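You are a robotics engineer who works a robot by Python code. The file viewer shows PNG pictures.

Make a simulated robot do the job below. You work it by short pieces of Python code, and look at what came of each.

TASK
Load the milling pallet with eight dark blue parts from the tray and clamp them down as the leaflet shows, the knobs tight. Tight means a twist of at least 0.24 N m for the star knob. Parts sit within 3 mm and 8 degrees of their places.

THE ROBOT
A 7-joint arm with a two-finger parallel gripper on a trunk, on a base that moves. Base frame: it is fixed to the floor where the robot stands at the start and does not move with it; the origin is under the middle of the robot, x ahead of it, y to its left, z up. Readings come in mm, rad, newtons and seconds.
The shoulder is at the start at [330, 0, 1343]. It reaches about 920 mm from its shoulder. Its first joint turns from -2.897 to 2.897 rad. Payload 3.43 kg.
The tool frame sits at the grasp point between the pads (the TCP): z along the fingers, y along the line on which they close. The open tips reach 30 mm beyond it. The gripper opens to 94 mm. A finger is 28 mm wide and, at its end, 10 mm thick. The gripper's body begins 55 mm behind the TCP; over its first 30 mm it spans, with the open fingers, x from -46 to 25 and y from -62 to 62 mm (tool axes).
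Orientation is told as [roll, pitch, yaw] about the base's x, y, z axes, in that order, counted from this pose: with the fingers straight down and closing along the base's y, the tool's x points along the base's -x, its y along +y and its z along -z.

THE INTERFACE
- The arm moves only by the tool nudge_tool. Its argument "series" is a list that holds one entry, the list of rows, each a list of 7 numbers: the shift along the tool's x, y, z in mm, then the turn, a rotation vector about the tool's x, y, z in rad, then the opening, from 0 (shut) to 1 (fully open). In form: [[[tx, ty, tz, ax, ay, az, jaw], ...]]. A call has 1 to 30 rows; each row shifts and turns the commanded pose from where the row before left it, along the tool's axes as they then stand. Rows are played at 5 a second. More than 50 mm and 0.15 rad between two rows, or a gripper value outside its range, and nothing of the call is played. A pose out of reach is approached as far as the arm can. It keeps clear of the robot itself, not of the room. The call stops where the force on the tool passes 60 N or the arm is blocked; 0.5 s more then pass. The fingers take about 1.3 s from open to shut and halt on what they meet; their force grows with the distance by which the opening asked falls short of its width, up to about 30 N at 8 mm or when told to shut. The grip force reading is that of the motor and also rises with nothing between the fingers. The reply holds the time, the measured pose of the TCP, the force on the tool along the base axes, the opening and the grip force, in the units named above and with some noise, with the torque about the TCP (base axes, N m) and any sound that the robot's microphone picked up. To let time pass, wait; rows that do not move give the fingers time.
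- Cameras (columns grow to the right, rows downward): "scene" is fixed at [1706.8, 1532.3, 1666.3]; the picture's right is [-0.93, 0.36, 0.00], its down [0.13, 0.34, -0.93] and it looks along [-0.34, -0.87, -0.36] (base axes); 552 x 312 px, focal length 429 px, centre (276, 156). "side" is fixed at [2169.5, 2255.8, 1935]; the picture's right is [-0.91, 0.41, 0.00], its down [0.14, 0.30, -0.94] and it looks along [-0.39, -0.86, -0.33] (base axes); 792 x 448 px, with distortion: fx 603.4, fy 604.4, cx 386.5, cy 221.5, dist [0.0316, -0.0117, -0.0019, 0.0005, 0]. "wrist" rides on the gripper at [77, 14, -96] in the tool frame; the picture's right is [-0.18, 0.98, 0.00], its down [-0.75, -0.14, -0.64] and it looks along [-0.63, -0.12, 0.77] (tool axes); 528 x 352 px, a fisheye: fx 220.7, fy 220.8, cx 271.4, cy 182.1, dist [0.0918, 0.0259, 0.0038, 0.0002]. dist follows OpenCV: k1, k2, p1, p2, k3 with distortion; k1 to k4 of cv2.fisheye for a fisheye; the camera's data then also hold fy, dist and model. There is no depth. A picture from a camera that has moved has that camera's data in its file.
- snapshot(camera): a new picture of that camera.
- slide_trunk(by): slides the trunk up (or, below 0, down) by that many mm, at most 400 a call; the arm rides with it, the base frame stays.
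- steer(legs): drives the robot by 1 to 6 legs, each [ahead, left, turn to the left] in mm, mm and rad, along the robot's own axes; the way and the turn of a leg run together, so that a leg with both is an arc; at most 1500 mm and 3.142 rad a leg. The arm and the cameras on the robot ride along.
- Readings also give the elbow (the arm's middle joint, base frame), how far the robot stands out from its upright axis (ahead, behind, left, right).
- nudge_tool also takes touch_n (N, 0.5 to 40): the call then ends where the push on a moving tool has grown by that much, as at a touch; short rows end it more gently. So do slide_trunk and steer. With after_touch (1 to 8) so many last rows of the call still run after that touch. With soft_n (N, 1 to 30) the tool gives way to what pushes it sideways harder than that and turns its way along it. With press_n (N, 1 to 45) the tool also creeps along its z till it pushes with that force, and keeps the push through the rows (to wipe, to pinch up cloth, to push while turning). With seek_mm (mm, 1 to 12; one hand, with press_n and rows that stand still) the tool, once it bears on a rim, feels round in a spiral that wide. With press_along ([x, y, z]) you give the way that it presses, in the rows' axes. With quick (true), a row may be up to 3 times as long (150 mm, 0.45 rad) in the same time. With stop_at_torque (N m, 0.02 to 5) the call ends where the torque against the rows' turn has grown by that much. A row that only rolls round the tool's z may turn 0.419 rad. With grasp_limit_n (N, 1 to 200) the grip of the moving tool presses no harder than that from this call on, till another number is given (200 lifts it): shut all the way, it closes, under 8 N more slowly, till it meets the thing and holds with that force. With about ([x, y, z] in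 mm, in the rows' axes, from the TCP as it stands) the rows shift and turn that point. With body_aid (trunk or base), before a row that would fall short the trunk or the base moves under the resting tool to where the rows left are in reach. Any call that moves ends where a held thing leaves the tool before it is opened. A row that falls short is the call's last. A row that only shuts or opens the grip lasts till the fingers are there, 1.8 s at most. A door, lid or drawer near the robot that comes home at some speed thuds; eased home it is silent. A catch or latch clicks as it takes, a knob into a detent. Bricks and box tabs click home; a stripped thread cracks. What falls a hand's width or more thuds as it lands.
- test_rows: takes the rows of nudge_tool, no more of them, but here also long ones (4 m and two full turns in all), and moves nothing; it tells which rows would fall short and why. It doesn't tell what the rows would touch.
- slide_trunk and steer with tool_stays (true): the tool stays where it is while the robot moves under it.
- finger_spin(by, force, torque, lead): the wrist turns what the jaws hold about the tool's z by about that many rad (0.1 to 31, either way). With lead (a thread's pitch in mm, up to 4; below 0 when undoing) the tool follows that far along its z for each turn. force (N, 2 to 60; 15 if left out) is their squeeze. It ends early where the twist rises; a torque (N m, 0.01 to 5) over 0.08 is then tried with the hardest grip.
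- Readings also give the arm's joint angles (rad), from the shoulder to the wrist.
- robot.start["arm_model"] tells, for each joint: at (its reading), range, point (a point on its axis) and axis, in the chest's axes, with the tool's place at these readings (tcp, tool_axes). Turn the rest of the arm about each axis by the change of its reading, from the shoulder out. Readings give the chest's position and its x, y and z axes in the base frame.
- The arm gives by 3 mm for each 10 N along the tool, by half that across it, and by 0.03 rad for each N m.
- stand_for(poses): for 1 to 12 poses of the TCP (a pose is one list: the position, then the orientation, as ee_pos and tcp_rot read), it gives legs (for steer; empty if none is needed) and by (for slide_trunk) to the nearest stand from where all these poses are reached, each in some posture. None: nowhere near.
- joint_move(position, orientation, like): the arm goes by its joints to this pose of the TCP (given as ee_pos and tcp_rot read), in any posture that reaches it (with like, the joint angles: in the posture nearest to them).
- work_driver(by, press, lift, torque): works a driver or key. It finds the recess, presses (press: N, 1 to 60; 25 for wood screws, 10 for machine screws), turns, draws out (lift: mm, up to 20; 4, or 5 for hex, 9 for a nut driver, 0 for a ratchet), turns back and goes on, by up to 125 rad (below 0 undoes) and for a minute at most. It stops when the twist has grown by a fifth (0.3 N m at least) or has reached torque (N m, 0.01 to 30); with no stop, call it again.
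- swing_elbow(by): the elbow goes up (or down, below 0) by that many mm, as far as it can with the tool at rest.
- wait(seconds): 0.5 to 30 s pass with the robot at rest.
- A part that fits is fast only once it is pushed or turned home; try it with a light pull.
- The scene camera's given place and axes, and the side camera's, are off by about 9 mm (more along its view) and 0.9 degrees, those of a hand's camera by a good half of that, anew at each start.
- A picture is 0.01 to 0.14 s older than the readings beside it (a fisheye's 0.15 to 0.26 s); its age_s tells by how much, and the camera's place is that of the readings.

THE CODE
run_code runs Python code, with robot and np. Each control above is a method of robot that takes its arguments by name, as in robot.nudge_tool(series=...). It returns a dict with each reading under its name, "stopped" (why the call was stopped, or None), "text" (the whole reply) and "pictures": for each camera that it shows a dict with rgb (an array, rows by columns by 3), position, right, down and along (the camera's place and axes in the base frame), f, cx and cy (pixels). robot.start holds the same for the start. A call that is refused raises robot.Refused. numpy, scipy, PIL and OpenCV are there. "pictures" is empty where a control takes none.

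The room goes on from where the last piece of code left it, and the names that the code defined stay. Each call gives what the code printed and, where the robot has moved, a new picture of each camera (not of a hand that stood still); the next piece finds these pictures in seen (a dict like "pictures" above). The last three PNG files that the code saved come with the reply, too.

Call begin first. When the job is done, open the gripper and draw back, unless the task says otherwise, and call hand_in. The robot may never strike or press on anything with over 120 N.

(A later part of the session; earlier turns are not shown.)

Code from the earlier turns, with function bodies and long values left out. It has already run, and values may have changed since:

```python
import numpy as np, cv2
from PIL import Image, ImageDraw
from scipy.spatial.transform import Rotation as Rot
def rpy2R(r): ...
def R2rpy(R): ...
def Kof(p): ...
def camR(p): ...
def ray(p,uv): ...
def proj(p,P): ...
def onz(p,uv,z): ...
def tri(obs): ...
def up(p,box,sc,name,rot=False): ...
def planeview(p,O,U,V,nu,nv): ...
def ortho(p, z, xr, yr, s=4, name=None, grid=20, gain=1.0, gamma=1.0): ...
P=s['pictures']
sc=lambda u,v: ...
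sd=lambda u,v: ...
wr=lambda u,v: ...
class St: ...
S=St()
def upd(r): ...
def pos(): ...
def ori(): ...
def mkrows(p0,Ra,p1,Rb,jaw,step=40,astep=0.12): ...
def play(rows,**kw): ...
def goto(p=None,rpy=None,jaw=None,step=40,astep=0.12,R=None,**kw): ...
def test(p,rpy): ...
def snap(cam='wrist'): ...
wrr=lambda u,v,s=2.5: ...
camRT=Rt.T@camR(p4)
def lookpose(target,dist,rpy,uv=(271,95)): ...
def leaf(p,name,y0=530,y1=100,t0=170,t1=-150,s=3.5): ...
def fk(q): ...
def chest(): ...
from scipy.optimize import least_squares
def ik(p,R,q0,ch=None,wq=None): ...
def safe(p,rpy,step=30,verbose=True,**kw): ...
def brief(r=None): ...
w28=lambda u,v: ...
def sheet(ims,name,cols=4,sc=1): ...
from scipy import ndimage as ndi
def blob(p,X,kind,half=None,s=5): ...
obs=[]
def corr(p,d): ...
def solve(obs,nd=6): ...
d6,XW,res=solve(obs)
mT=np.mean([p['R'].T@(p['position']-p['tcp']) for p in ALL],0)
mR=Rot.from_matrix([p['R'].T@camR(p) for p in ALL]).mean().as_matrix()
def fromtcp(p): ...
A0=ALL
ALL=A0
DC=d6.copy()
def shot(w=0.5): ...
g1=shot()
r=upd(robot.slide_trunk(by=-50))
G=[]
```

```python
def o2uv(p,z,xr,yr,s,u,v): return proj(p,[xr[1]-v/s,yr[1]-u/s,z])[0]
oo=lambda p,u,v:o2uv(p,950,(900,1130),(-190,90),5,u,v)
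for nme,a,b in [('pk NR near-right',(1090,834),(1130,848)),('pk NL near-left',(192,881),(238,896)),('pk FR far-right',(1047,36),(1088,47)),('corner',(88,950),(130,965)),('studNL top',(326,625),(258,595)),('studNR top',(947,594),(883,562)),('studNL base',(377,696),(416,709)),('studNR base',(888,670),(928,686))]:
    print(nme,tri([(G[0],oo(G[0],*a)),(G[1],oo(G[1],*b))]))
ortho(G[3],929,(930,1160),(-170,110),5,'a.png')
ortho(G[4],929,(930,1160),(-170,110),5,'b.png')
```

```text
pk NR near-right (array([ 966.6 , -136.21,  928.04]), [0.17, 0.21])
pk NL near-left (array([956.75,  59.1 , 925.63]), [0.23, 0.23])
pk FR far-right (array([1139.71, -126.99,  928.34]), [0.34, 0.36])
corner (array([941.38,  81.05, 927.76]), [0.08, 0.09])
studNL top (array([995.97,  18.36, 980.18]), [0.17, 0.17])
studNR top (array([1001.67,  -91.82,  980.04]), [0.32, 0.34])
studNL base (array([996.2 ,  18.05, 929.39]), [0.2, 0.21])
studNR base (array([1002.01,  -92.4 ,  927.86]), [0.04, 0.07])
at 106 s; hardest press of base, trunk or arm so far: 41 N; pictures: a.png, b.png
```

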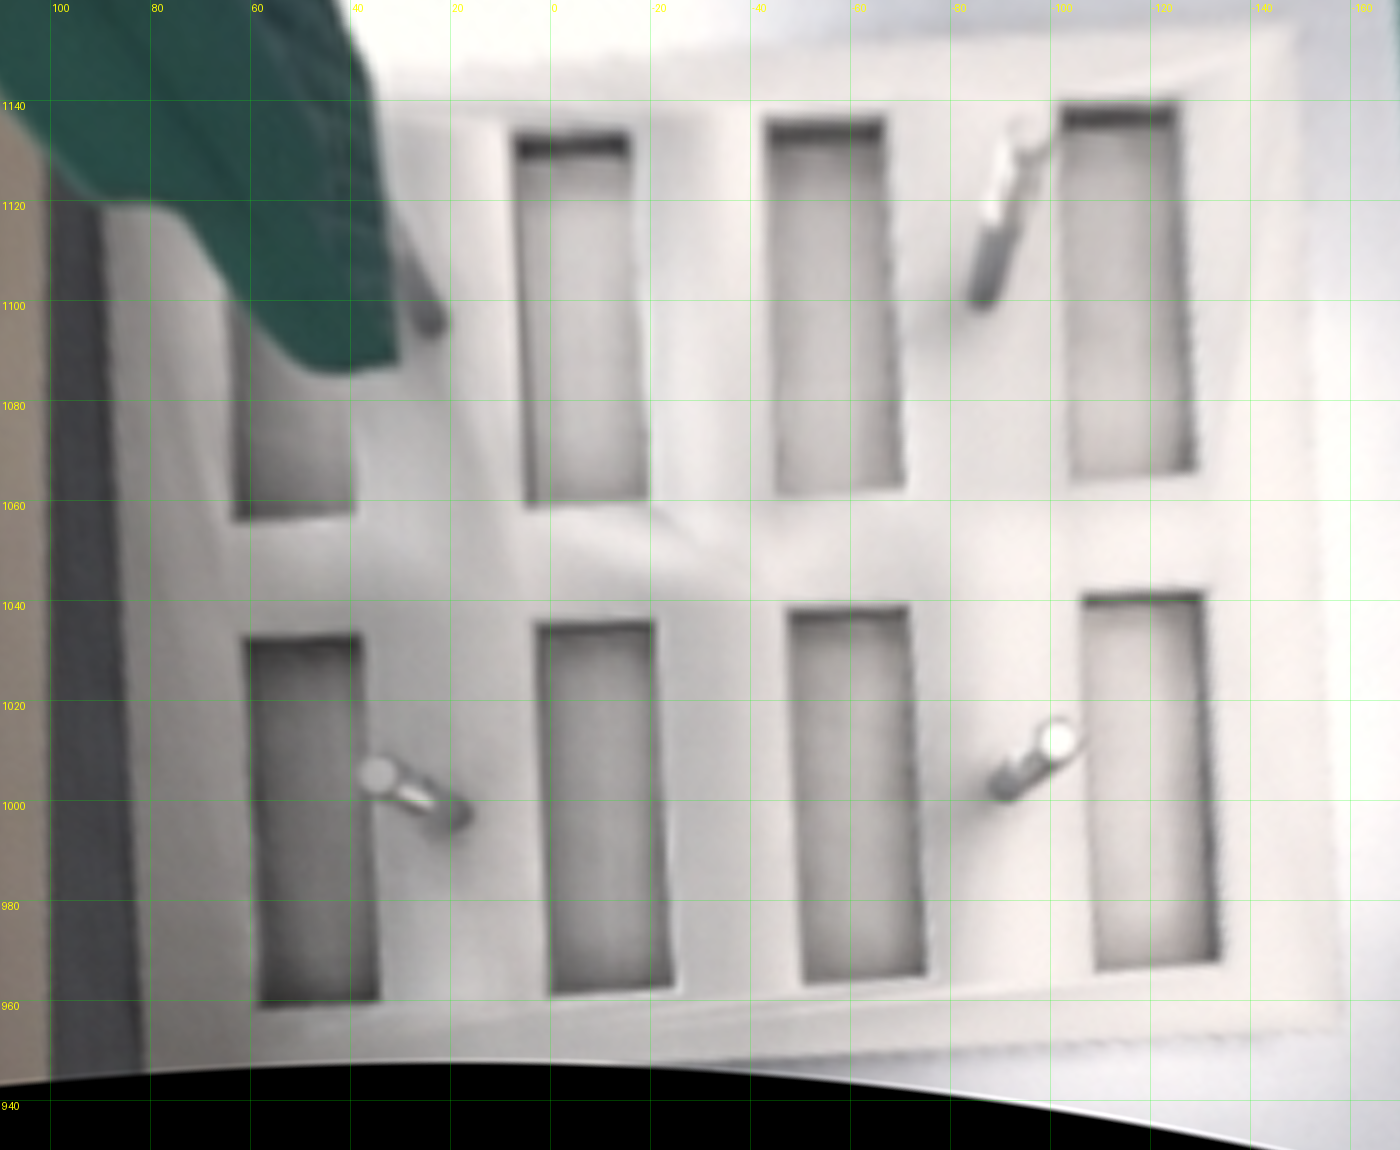

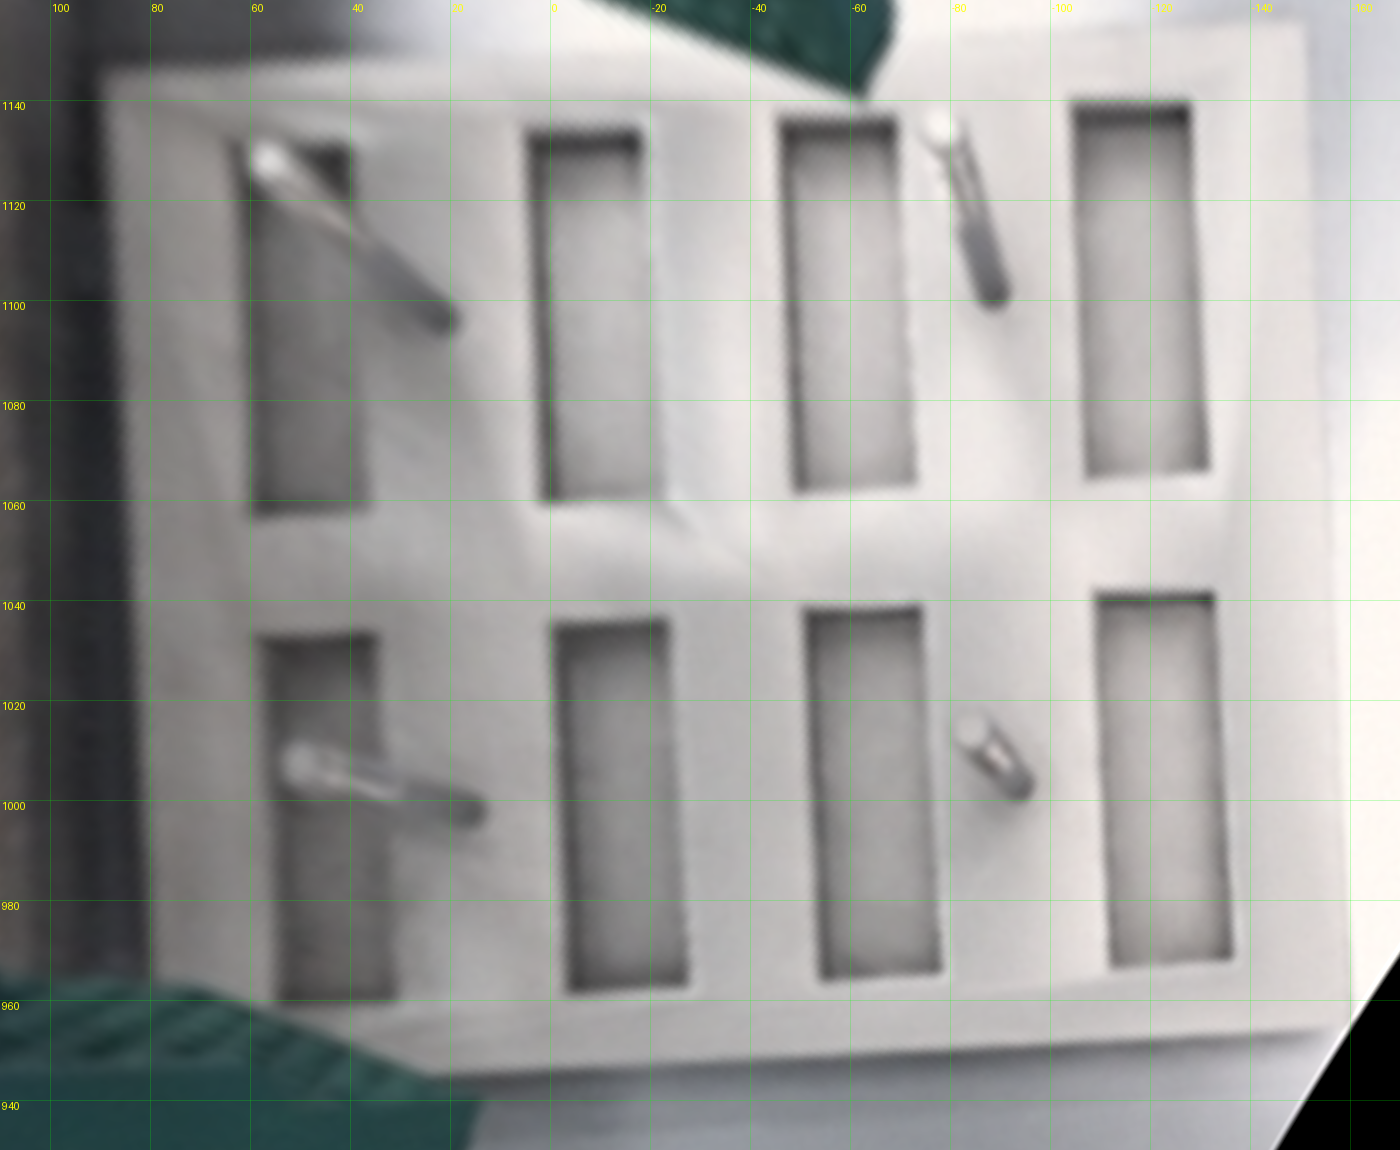

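```python
from scipy.ndimage import map_coordinates, gaussian_filter1d
# true camera in tool frame
CT=mT+mR@DC[:3]; CR=mR@Rot.from_rotvec(DC[3:6]).as_matrix(); print(CT)
def toolcam(p):
    q=dict(p); q['position']=CT.copy(); q['right'],q['down'],q['along']=CR.T; return q
def tview(p,O,U,V,ur,vr,s,name,grid=10,gain=1,gamma=1):
    U=np.array(U,float);V=np.array(V,float)
    im=planeview(p,np.array(O)+U*ur[0]+V*vr[0],U/s,V/s,int((ur[1]-ur[0])*s),int((vr[1]-vr[0])*s))
    I=Image.fromarray(np.clip(255*(im/255.*gain)**gamma,0,255).astype(np.uint8)); D=ImageDraw.Draw(I,'RGBA')
    for u in np.arange(np.ceil(ur[0]/grid)*grid,ur[1],grid): D.line([((u-ur[0])*s,0),((u-ur[0])*s,I.height)],fill=(255,0,0,70)); D.text(((u-ur[0])*s+2,2),'%d'%u,fill=(255,0,255,255))
    for v in np.arange(np.ceil(vr[0]/grid)*grid,vr[1],grid): D.line([(0,(v-vr[0])*s),(I.width,(v-vr[0])*s)],fill=(255,0,0,70)); D.text((2,(v-vr[0])*s+2),'%d'%v,fill=(255,0,255,255))
    if name: I.save(name)
    return np.array(I)
tview(toolcam(G[4]),[14,0,0],[0,1,0],[0,0,1],(-80,80),(-60,45),9,'a.png')
tview(toolcam(G[4]),[0,47,0],[1,0,0],[0,0,1],(-30,30),(-60,45),9,'b.png')
tview(toolcam(G[4]),[0,-47,0],[1,0,0],[0,0,1],(-30,30),(-60,45),9,'c.png')
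```

```text
[ 74.57  19.95 -95.5 ]
at 106 s; hardest press of base, trunk or arm so far: 41 N; pictures: a.png, b.png, c.png
```

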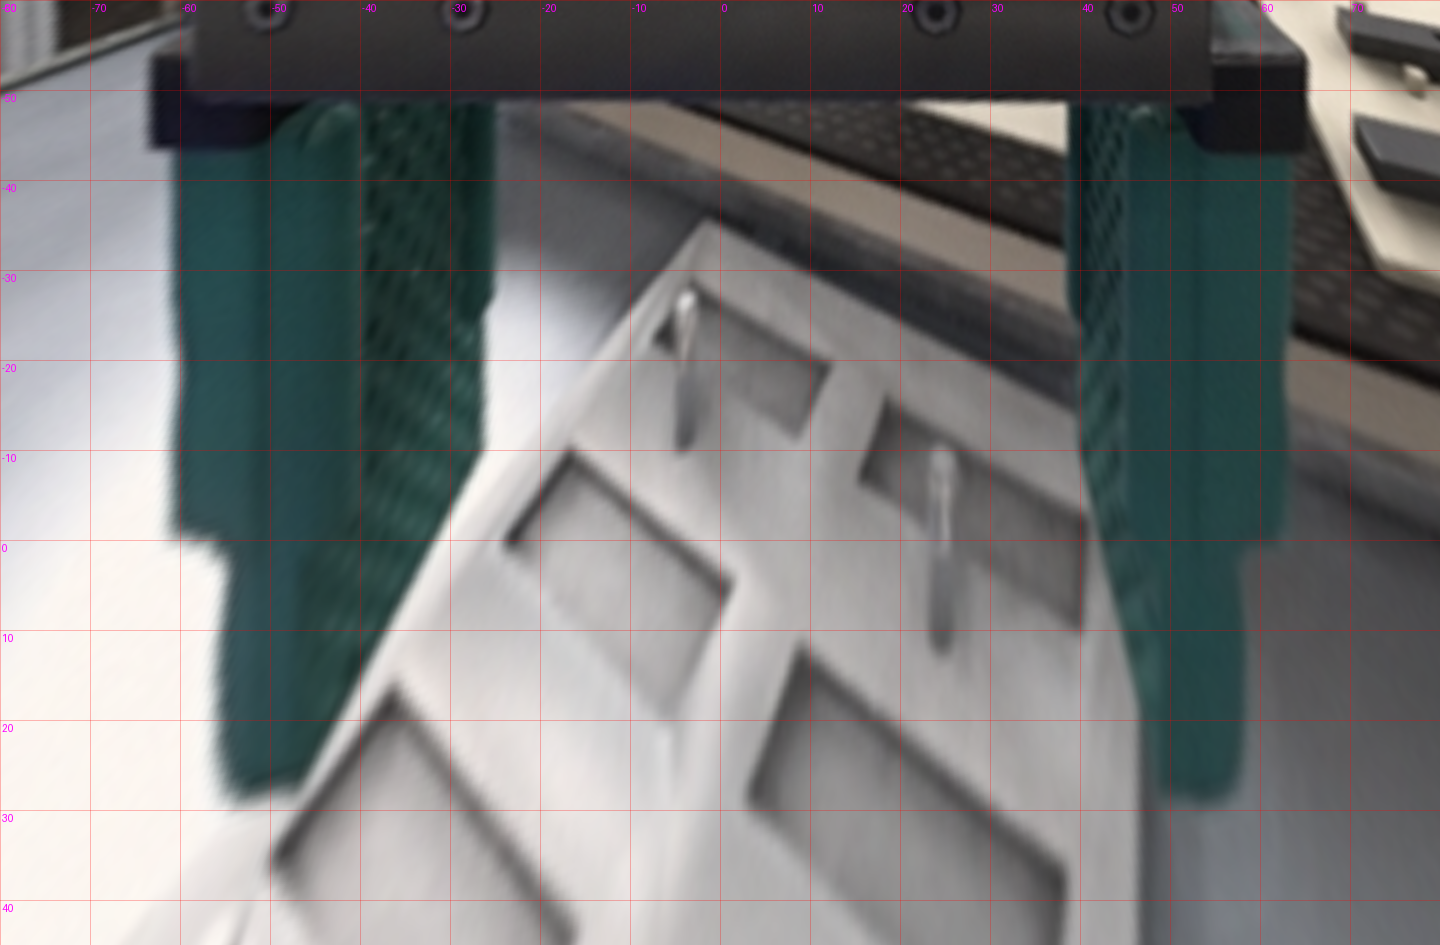

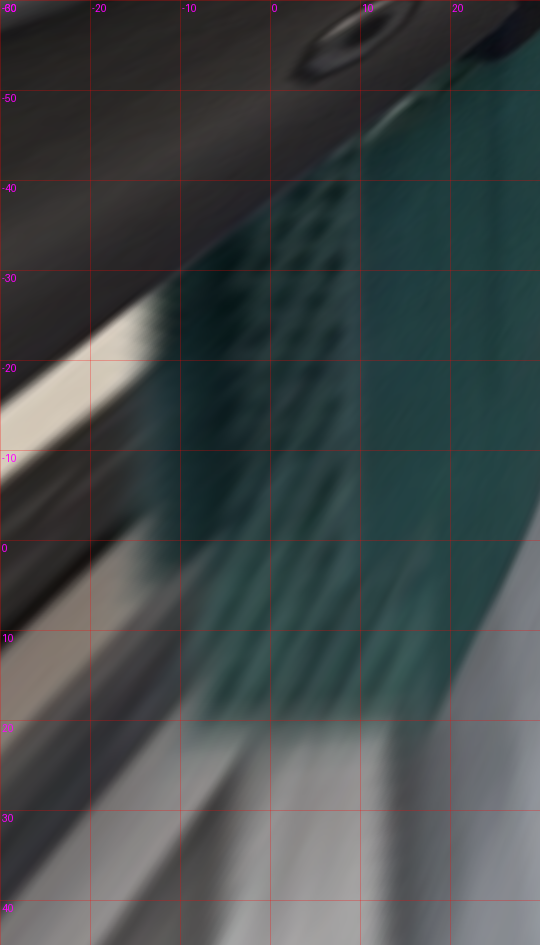

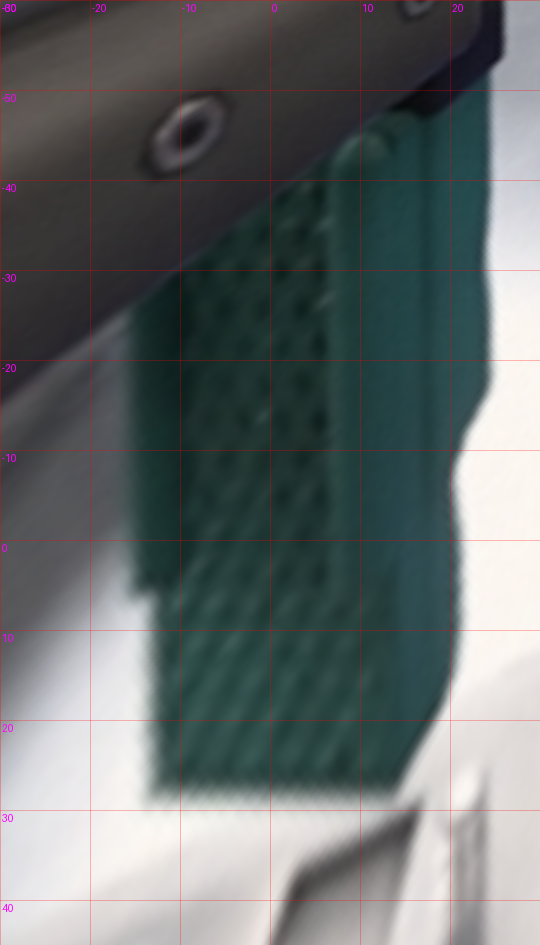

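```python
T_=[]
for q,rp in [([960,-270,1110],[0,0,0.2]),([880,-300,1110],[0,0,0.0]),([900,-440,1110],[0,0,0.0]),([1040,-330,1110],[0,0,0.0])]:
    safe(q,rp); T_.append(shot())
play([[0,0,0,0,0,0,0.0]]); brief(); pc0=shot(); brief()
play([[0,0,0,0,0,0,0.35]]); pc1=shot(); brief()
sheet(T_+[pc0,pc1],'a.png',3)
ortho(T_[1],935,(740,1100),(-560,-150),3.2,'b.png',gain=1.3,gamma=0.55)
ortho(T_[0],935,(800,1160),(-560,-150),3.2,'c.png',gain=1.3,gamma=0.55)
```

```text
t 108.4 pos [958.7, -270.5, 1110.1] rot [0.003, -0.001, 0.198] F [0.6, 0.4, -0.1] T [0.02, -0.02, 0.02] w 94.2 g 0.1 q [1.11, 1.782, -1.857, 1.906, 1.688, -1.232, 0.536] elb [661.1, -403.9, 1419.3]
t 110.0 pos [880.3, -298.0, 1110.0] rot [0.0, -0.006, 0.001] F [0.2, 0.1, 0.7] T [-0.03, 0.02, 0.01] w 94.2 g 0.0 q [1.325, 1.836, -1.881, 2.147, 1.63, -1.166, 0.757] elb [588.1, -434.5, 1441.3]
t 111.8 pos [904.3, -440.3, 1106.9] rot [0.003, -0.004, 0.002] F [0.0, 0.8, 0.8] T [-0.01, -0.02, -0.01] w 94.2 g 0.1 q [1.361, 1.78, -1.885, 1.754, 1.731, -1.225, 0.316] elb [576.6, -441.2, 1417.1]
t 114.0 pos [1039.1, -330.0, 1112.1] rot [0.002, 0.002, -0.008] F [0.6, -0.1, -0.4] T [-0.04, -0.02, -0.01] w 94.2 g 0.1 q [0.955, 1.723, -1.862, 1.454, 1.765, -1.304, 0.447] elb [710.3, -372.4, 1395.9]
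t 116.2 pos [1039.5, -329.8, 1112.2] rot [0.002, 0.002, -0.007] F [0.4, -0.1, -0.5] T [-0.03, 0.04, -0.03] w 0.0 g 21.4 q [0.955, 1.721, -1.861, 1.454, 1.763, -1.306, 0.445] elb [710.3, -372.4, 1395.9]
   | mean force: [0.0, 0.03, 0.0]
t 116.7 pos [1039.5, -329.8, 1112.2] rot [0.002, 0.002, -0.007] F [0.0, 0.6, 0.4] T [0.01, 0.0, -0.02] w 0.0 g 22.1 q [0.955, 1.721, -1.861, 1.454, 1.763, -1.306, 0.445] elb [710.3, -372.4, 1395.9]
   | mean force: [-0.18, -0.05, -0.14]
t 118.2 pos [1038.8, -329.5, 1111.8] rot [0.002, 0.002, -0.007] F [0.2, -0.2, -0.7] T [0.02, -0.01, 0.01] w 33.1 g 0.0 q [0.956, 1.721, -1.861, 1.457, 1.763, -1.306, 0.447] elb [710.3, -372.4, 1395.9]
   | mean force: [-0.04, -0.04, 0.23]
at 118 s; hardest press of base, trunk or arm so far: 41 N; pictures: scene, wrist, side, a.png, b.png, c.png
```

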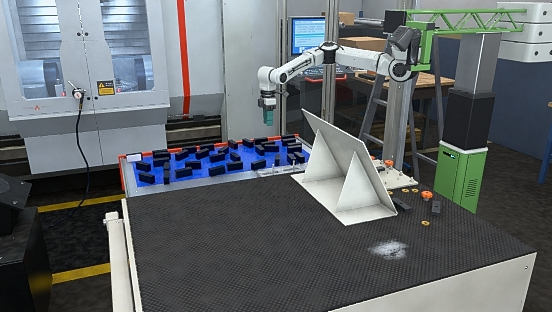

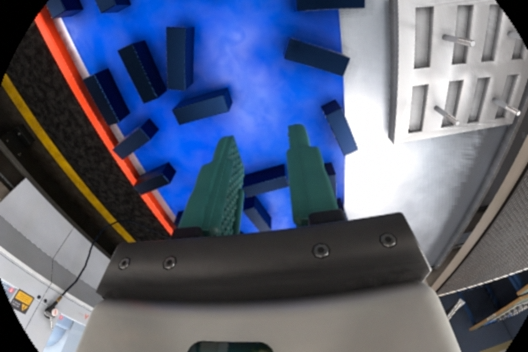

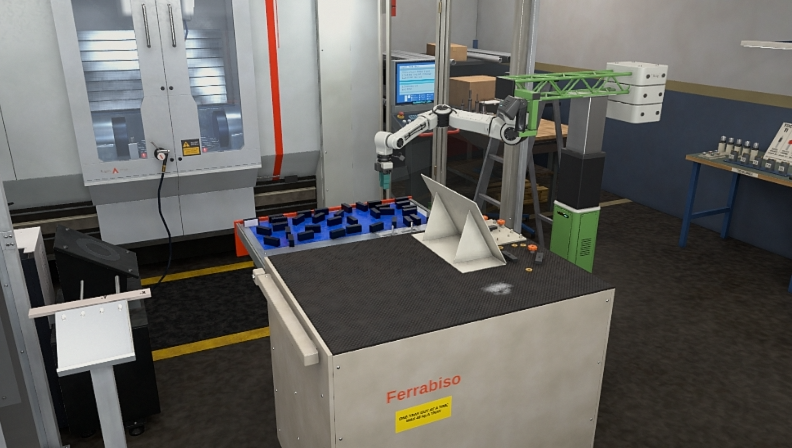

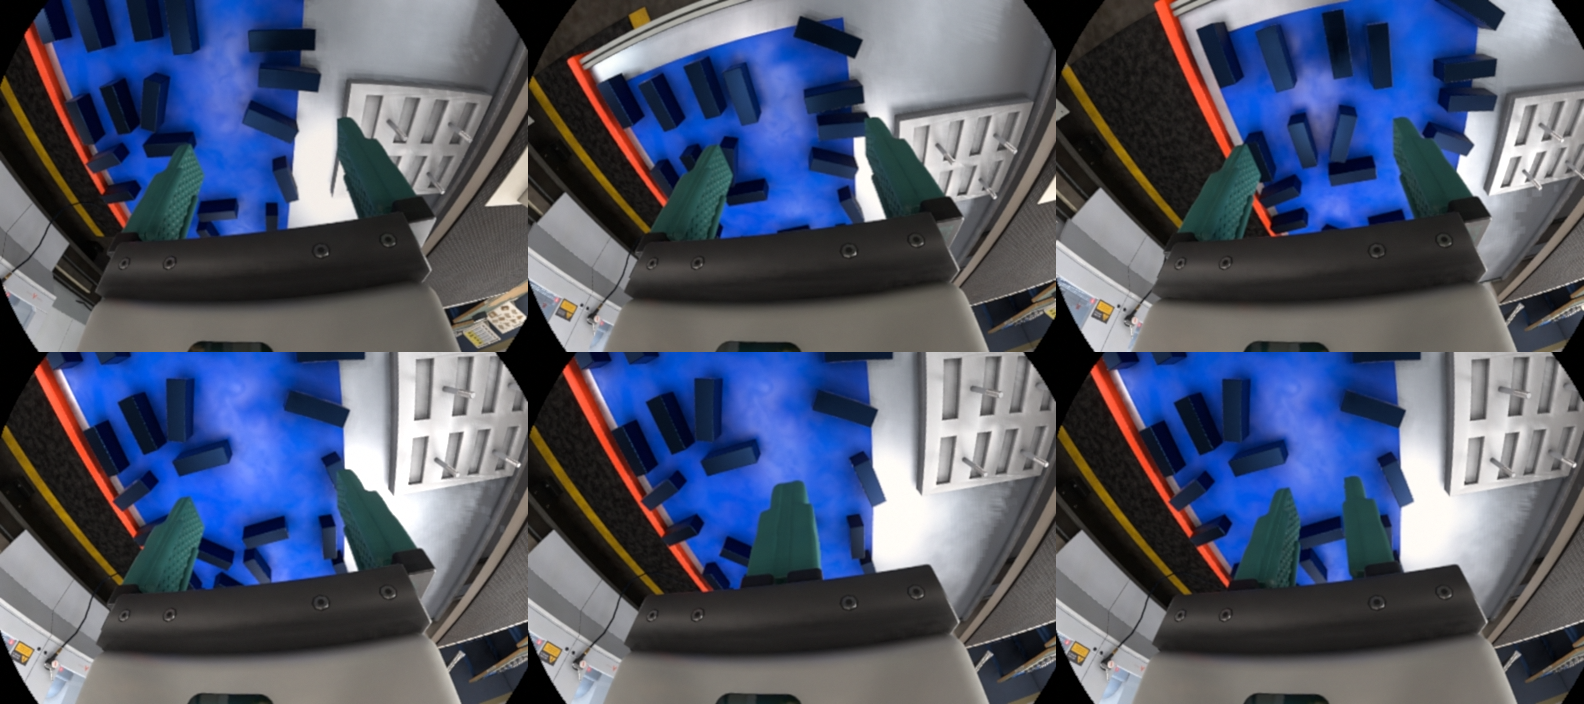

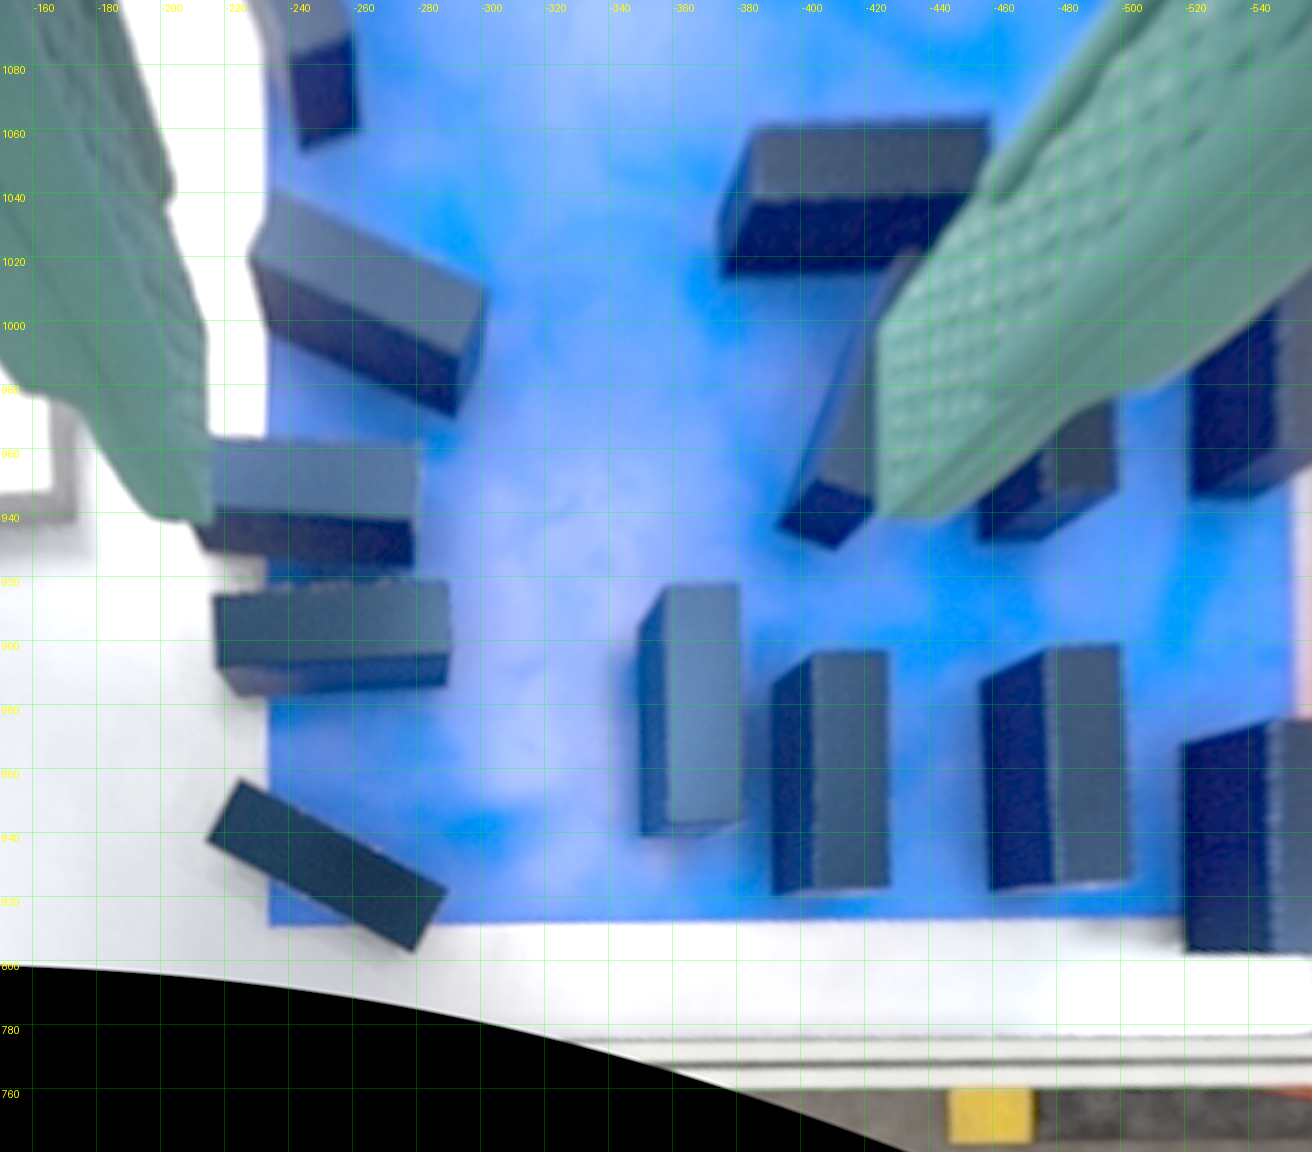

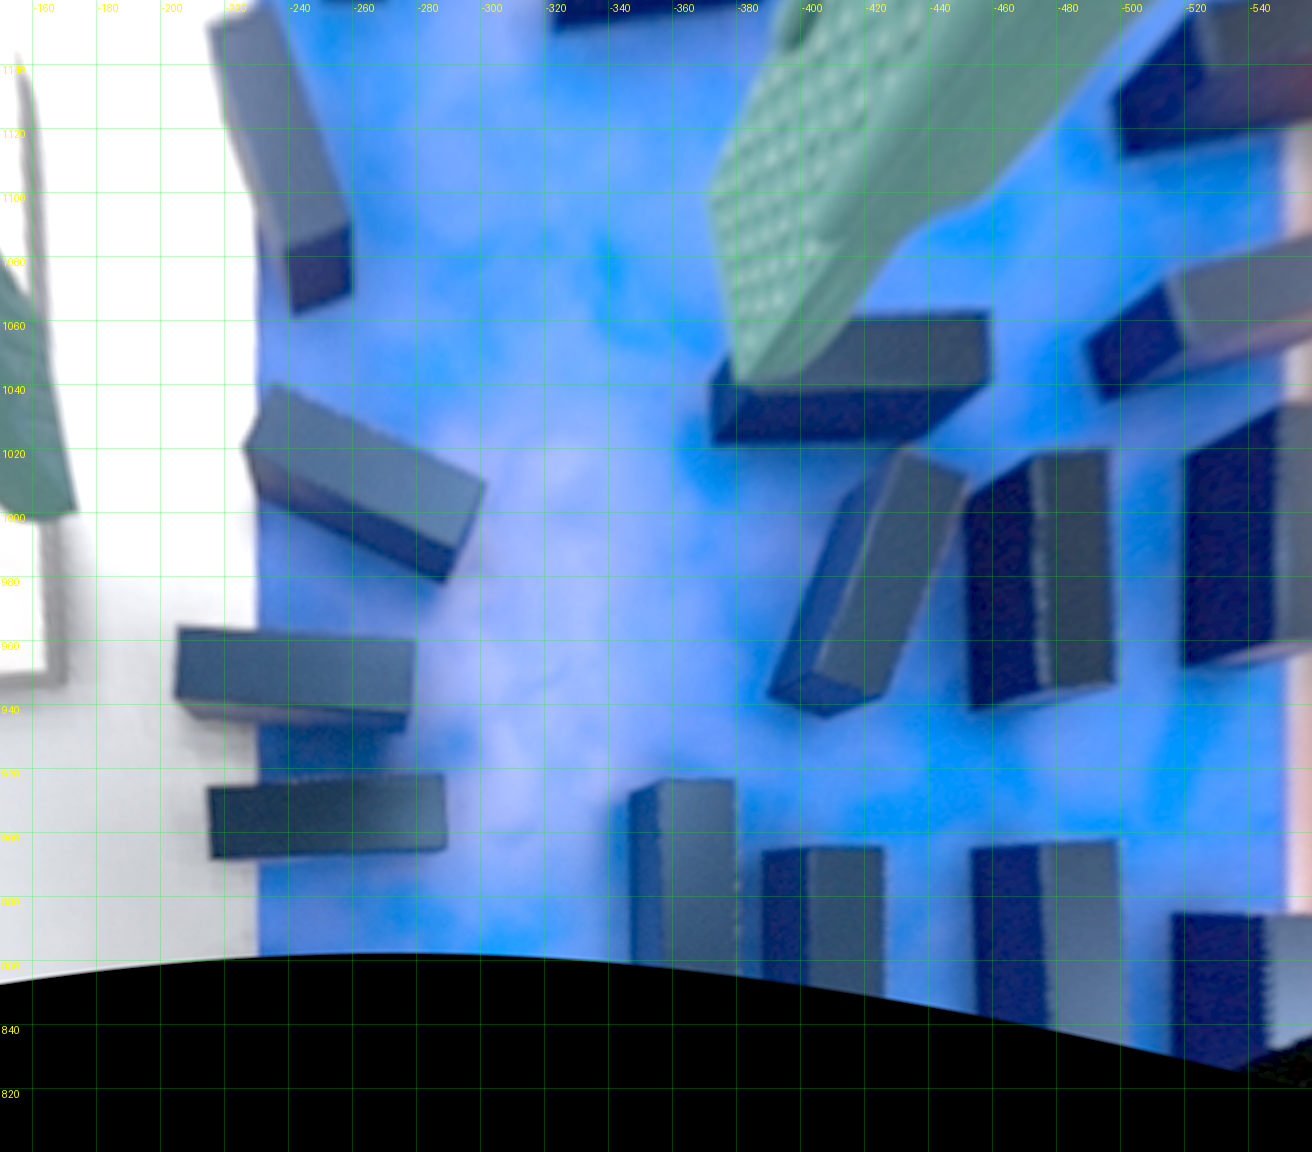

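```python
lib4=r'''
from scipy.ndimage import map_coordinates, gaussian_filter1d
def lin(p): return (p['rgb'].astype(float)/255)**1.0
def gripmask(p):
    im=p['rgb'].astype(int); R_,G_,B_=im[...,0],im[...,1],im[...,2]
    m=(G_>R_*1.35+3)&(G_>B_*0.93)&(G_>22)
    m=ndi.binary_opening(m,iterations=1)
    v,u=np.mgrid[:352,:528]; m|=v>(236-(u-130)*0.11)
    m[:105]=False
    return ndi.binary_dilation(m,iterations=3)
def edgepts(img,p,Pts,Nrm,rng=3.0,pol=1,mask=None,ming=0.01):
    # Pts on the edge, Nrm outward unit normals (3D); pol=+1: brighter outside. returns uv, strength
    t=np.arange(-rng,rng+1e-6,0.1); n=len(Pts)
    Q=Pts[:,None,:]+t[None,:,None]*Nrm[:,None,:]
    uv=proj(p,Q.reshape(-1,3)).reshape(n,len(t),2)
    val=map_coordinates(img,[uv[...,1],uv[...,0]],order=3,mode='nearest')
    g=gaussian_filter1d(val,4,axis=1,order=1,mode='nearest')*10
    g=np.abs(g) if pol==0 else g*pol
    k=g.argmax(1); s=g[np.arange(n),k]; U=uv[np.arange(n),k]
    ok=(k>2)&(k<len(t)-3)&(s>ming)&(U[:,0]>3)&(U[:,0]<524)&(U[:,1]>3)&(U[:,1]<348)
    if mask is not None: ok&=~mask[np.clip(U[:,1].astype(int),0,351),np.clip(U[:,0].astype(int),0,527)]
    return U,s,ok,t[k]
def rz(a): return np.array([[np.cos(a),-np.sin(a),0],[np.sin(a),np.cos(a),0],[0,0,1.]])
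def edgeres(p,Pts,Tan,U):
    a=proj(p,Pts); b=proj(p,Pts+Tan*0.5); d=b-a; d/=np.linalg.norm(d,axis=1,keepdims=True)
    return (U-a)[:,0]*d[:,1]-(U-a)[:,1]*d[:,0]
def rectpts(L,W,nl=12,nw=4,m=2.5):
    P=[];N=[]
    for s in (1,-1):
        for x in np.linspace(-L/2+m,L/2-m,nl): P.append([x,s*W/2,0]); N.append([0,s,0])
        for y in np.linspace(-W/2+m,W/2-m,nw): P.append([s*L/2,y,0]); N.append([s,0,0])
    return np.array(P,float),np.array(N,float)
def palpts(pose,dim,which=None):
    L,W,a,b,c=dim; P,N=rectpts(L,W,12,5); PP=[];NN=[]
    for i,cx in enumerate((c/2,-c/2)):
        for j,cy in enumerate((b/2+a,b/2-a,-b/2+a,-b/2-a)):
            if which is None or (i,j) in which: PP.append(P+[cx,cy,0]); NN.append(N)
    R=rz(pose[3]); PP=np.vstack(PP)@R.T+pose[:3]; NN=np.vstack(NN)@R.T
    return PP,NN,np.cross([0,0,1.],NN)
def overlay(p,Ps,name,box=None,sc=4,cols=None,gamma=1.0):
    box=box or (0,0,528,352)
    I=Image.fromarray((255*(p['rgb']/255.)**gamma).astype(np.uint8)).crop(box); I=I.resize((int(I.width*sc),int(I.height*sc)),Image.BICUBIC); D=ImageDraw.Draw(I)
    cols=cols or ['red','lime','yellow','cyan','magenta']
    for k,P in enumerate(Ps):
        P=np.array(P); uv=proj(p,P) if P.shape[-1]==3 else P
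        for u,v in uv:
            x=(u+.5-box[0])*sc; y=(v+.5-box[1])*sc; D.ellipse([x-1.3,y-1.3,x+1.3,y+1.3],fill=cols[k%len(cols)])
    if name: I.rotate(180).save(name)
    return np.array(I.rotate(180))
'''
open('lib4.py','w').write(lib4); exec(lib4)
PAL=np.array([1049.3,-34.5,928,0.045]); DIM=np.array([75,24.5,29.3,109.5,98])
PV=G+[g1,T_[0],T_[3]]
poses=[PAL.copy() for p in PV]
for it,rng in enumerate((4,2.5,1.8)):
    E=[]
    for p,ps in zip(PV,poses):
        Pp,Nn,Tt=palpts(ps,DIM); U,s_,ok,_=edgepts(lin(p).mean(2),p,Pp,Nn,rng,1,gripmask(p),0.02); E.append((U,ok))
    def f(x):
        out=[]
        for j,(p,(U,ok)) in enumerate(zip(PV,E)):
            ps=np.array([x[6+3*j],x[7+3*j],x[5],x[8+3*j]]); Pp,Nn,Tt=palpts(ps,x[:5]); out.append(edgeres(p,Pp[ok],Tt[ok],U[ok])); out.append((ps[:2]-x[-2:])*0.5)
        return np.concatenate(out)
    s=least_squares(f,np.r_[DIM,poses[0][2],np.concatenate([ps[[0,1,3]] for ps in poses]),PAL[:2]],loss='soft_l1',f_scale=0.3,x_scale='jac')
    DIM=s.x[:5]; poses=[np.array([s.x[6+3*j],s.x[7+3*j],s.x[5],s.x[8+3*j]]) for j in range(len(PV))]
print(DIM,np.sqrt(np.mean(s.fun**2)))
for ps,e in zip(poses,E): print(ps[:3],round(ps[3],4),e[1].sum())
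overlay(G[3],[palpts(poses[3],DIM)[0],E[3][0][E[3][1]]],'a.png',(160,0,400,180),6)
tview(toolcam(pc0),[14,0,0],[0,1,0],[0,0,1],(-30,30),(-55,45),10,'b.png',grid=5,gamma=0.6)
tview(toolcam(pc1),[14,0,0],[0,1,0],[0,0,1],(-45,45),(-55,45),10,'c.png',grid=5,gamma=0.6)
```

```text
[ 76.3   25.44  29.95 111.83 100.08] 0.268218707661024
[1050.07  -34.25  922.43] 0.0492 247
[1051.56  -32.94  922.43] 0.0502 194
[1050.95  -34.09  922.43] 0.0498 231
[1050.79  -33.19  922.43] 0.0482 253
[1051.45  -34.07  922.43] 0.0499 265
[1050.96  -34.46  922.43] 0.0505 247
[1050.44  -32.77  922.43] 0.0496 170
[1052.04  -34.75  922.43] 0.0499 227
at 118 s; hardest press of base, trunk or arm so far: 41 N; pictures: a.png, b.png, c.png
```

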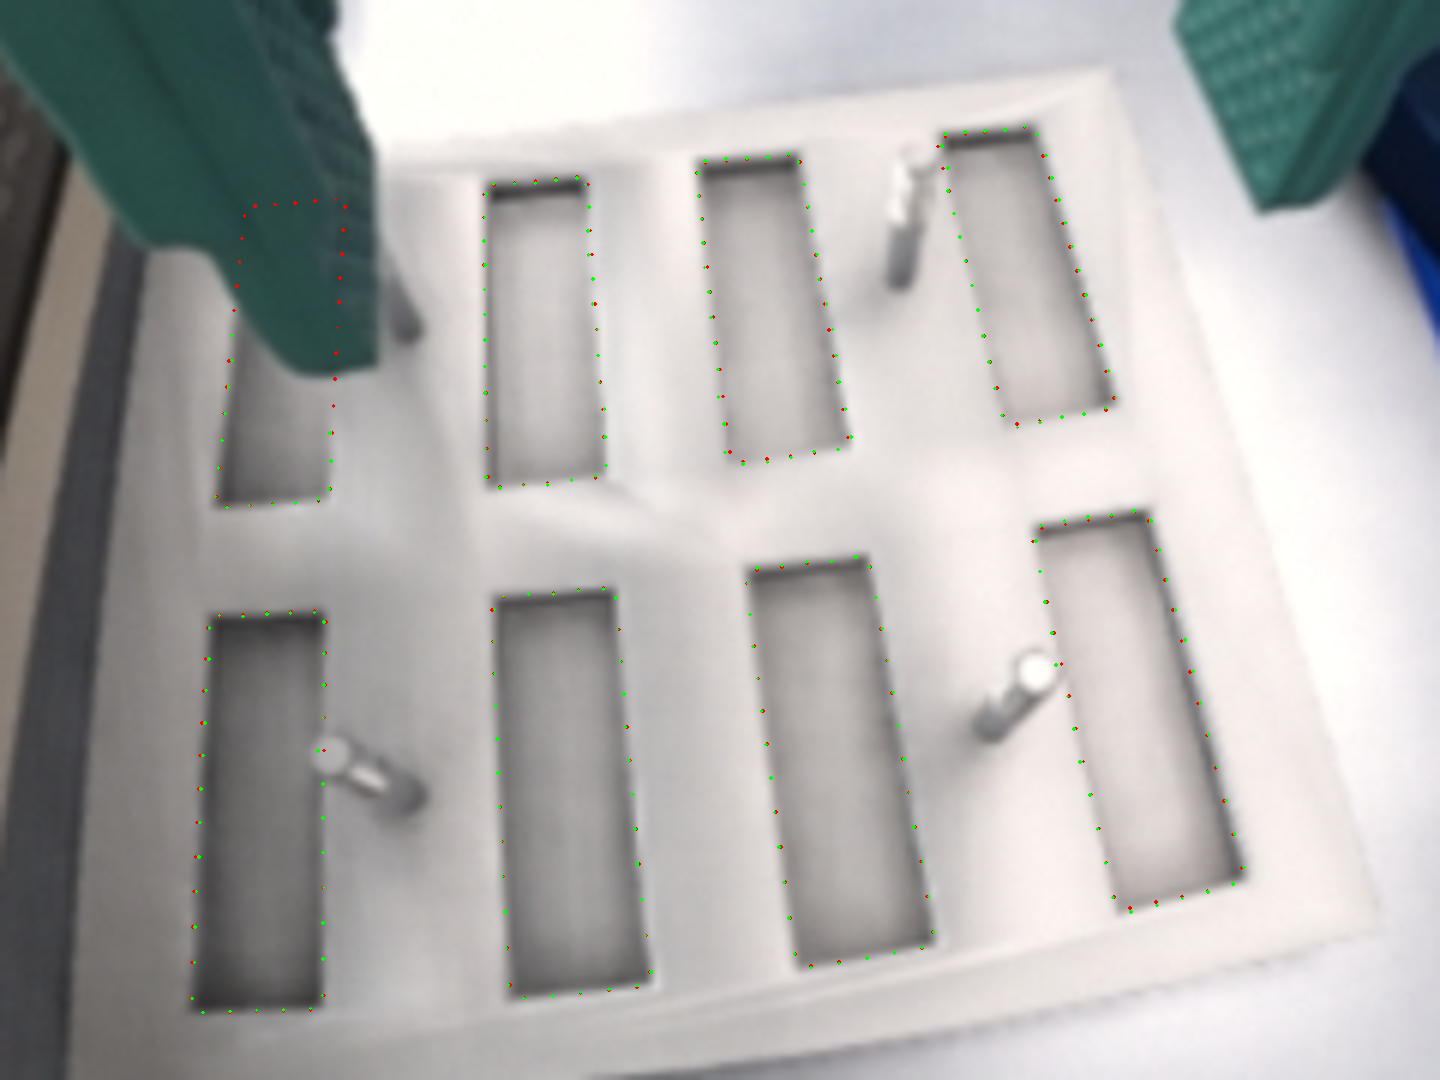

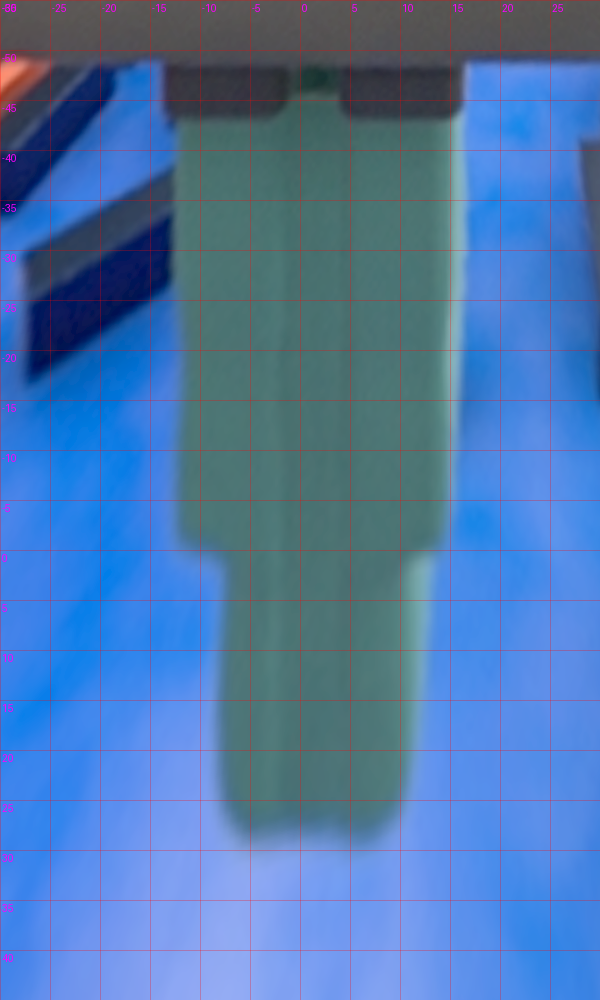

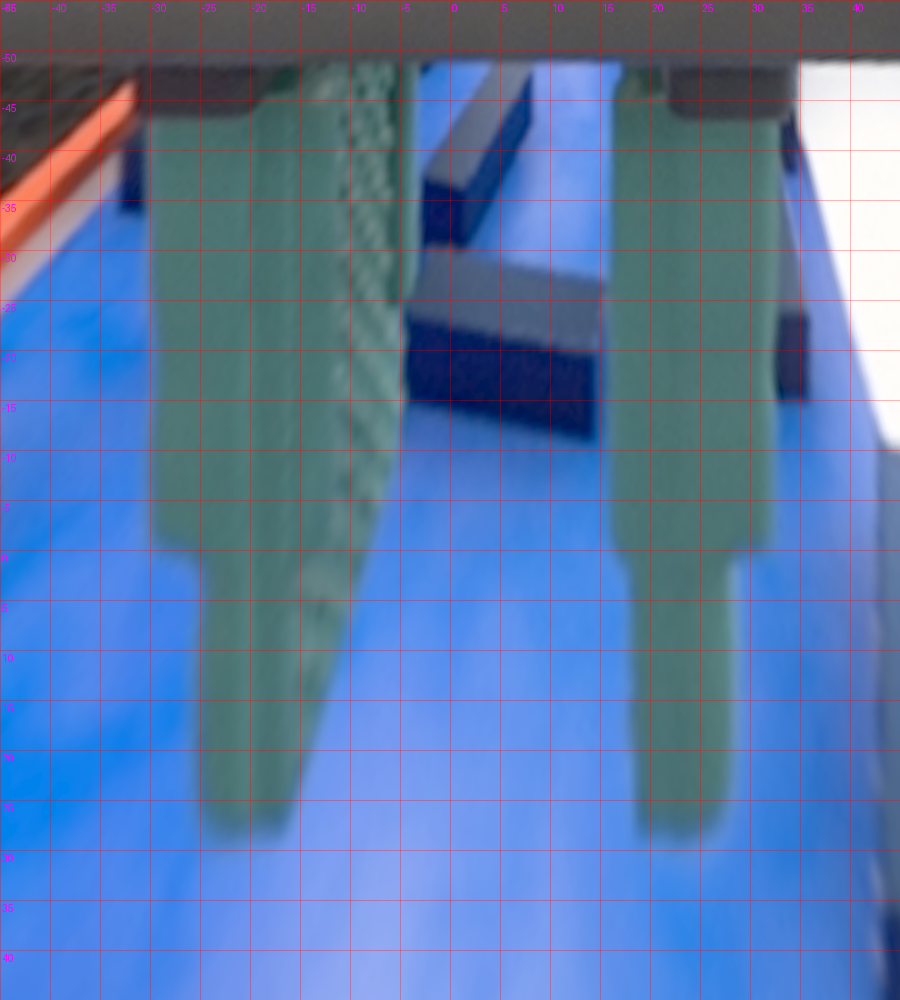

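```python
def palfit(p,pose0=None,which=None,rngs=(3,1.8),freez=False):
    ps=(PAL if pose0 is None else pose0).copy(); img=lin(p).mean(2); mk=gripmask(p)
    dark=ndi.binary_dilation(img<0.16,iterations=3); mk=mk|dark
    for rng in rngs:
        Pp,Nn,Tt=palpts(ps,DIM,which); U,s_,ok,_=edgepts(img,p,Pp,Nn,rng,1,mk,0.02)
        def g(x): return np.array([x[0],x[1],x[3] if freez else ps[2],x[2]])
        def f(x):
            Pp,Nn,Tt=palpts(g(x),DIM,which); return edgeres(p,Pp[ok],Tt[ok],U[ok])
        s=least_squares(f,ps[[0,1,3,2] if freez else [0,1,3]],loss='soft_l1',f_scale=0.3,x_scale='jac'); ps=g(s.x)
    return ps,int(ok.sum()),float(np.sqrt(np.mean(s.fun**2)))
PAL=np.mean(poses,0)
safe([1030,-60,1080],[0,0,0.05],jaw=1.0)
def rep():
    p=shot(); ps,n_,e=palfit(p); print(S.last['ee_pos'],S.last['tcp_rot'],S.last['joint angles'],'cam',p['position'],'pal',ps[:2],round(ps[3],4),'px',proj(p,palpts(ps,DIM)[0][100])[0])
rep()
for i in range(3): play([[0,0,0,0,0,0,1.0]]); rep()
for i in range(3): play([[0,0,-3,0,0,0,1.0],[0,0,3,0,0,0,1.0]]); rep()
for j in (0.9,1.0): play([[0,0,0,0,0,0,j]]); rep()
```

```text
t 120.7 pos [1027.6, -61.3, 1084.2] rot [0.0, 0.001, 0.05] F [0.3, 0.4, -0.1] T [-0.02, 0.0, -0.03] w 94.0 g 0.1 q [0.63, 1.705, -1.885, 1.731, 1.66, -1.244, 1.004] elb [785.0, -283.5, 1393.7]
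[1027.6, -61.2, 1084.2] [0.002, 0.001, 0.05] [0.63, 1.705, -1.885, 1.731, 1.66, -1.244, 1.002] cam [ 952.85  -46.19 1179.71] pal [1050.32  -34.08] 0.0495 px [277.53 116.02]
[1027.6, -61.3, 1084.2] [0.002, 0.001, 0.05] [0.63, 1.705, -1.885, 1.731, 1.66, -1.244, 1.002] cam [ 952.85  -46.29 1179.71] pal [1050.38  -34.07] 0.0495 px [277.64 116.06]
[1027.6, -61.3, 1084.2] [0.002, 0.001, 0.05] [0.63, 1.705, -1.885, 1.731, 1.66, -1.244, 1.002] cam [ 952.85  -46.29 1179.71] pal [1050.37  -34.1 ] 0.0494 px [277.61 116.05]
[1027.6, -61.3, 1084.2] [0.002, 0.001, 0.05] [0.63, 1.705, -1.885, 1.731, 1.66, -1.244, 1.002] cam [ 952.85  -46.29 1179.71] pal [1050.37  -34.1 ] 0.0492 px [277.6  116.05]
[1029.5, -60.2, 1082.6] [0.002, 0.001, 0.05] [0.628, 1.702, -1.885, 1.726, 1.658, -1.244, 1.0] cam [ 954.45  -46.29 1178.21] pal [1051.31  -34.75] 0.05 px [276.94 115.8 ]
[1031.2, -60.2, 1082.5] [0.002, 0.001, 0.05] [0.621, 1.702, -1.892, 1.721, 1.66, -1.237, 1.0] cam [ 955.66  -43.89 1178.51] pal [1050.91  -33.59] 0.0486 px [275.99 115.14]
[1029.9, -59.4, 1081.4] [0.002, 0.001, 0.05] [0.621, 1.7, -1.894, 1.721, 1.656, -1.236, 1.002] cam [ 953.64  -43.28 1177.51] pal [1049.67  -33.24] 0.0509 px [275.66 115.84]
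[1030.1, -59.4, 1081.0] [0.002, 0.003, 0.05] [0.62, 1.698, -1.894, 1.721, 1.656, -1.236, 1.002] cam [ 953.94  -43.28 1177.11] pal [1049.72  -33.26] 0.051 px [275.62 115.85]
[1029.9, -59.4, 1080.0] [0.002, 0.003, 0.05] [0.62, 1.698, -1.894, 1.723, 1.655, -1.236, 1.004] cam [ 955.15  -43.49 1177.11] pal [1051.55  -33.88] 0.0497 px [275.42 116.5 ]
at 130 s; hardest press of base, trunk or arm so far: 41 N; pictures: scene, wrist, side
```

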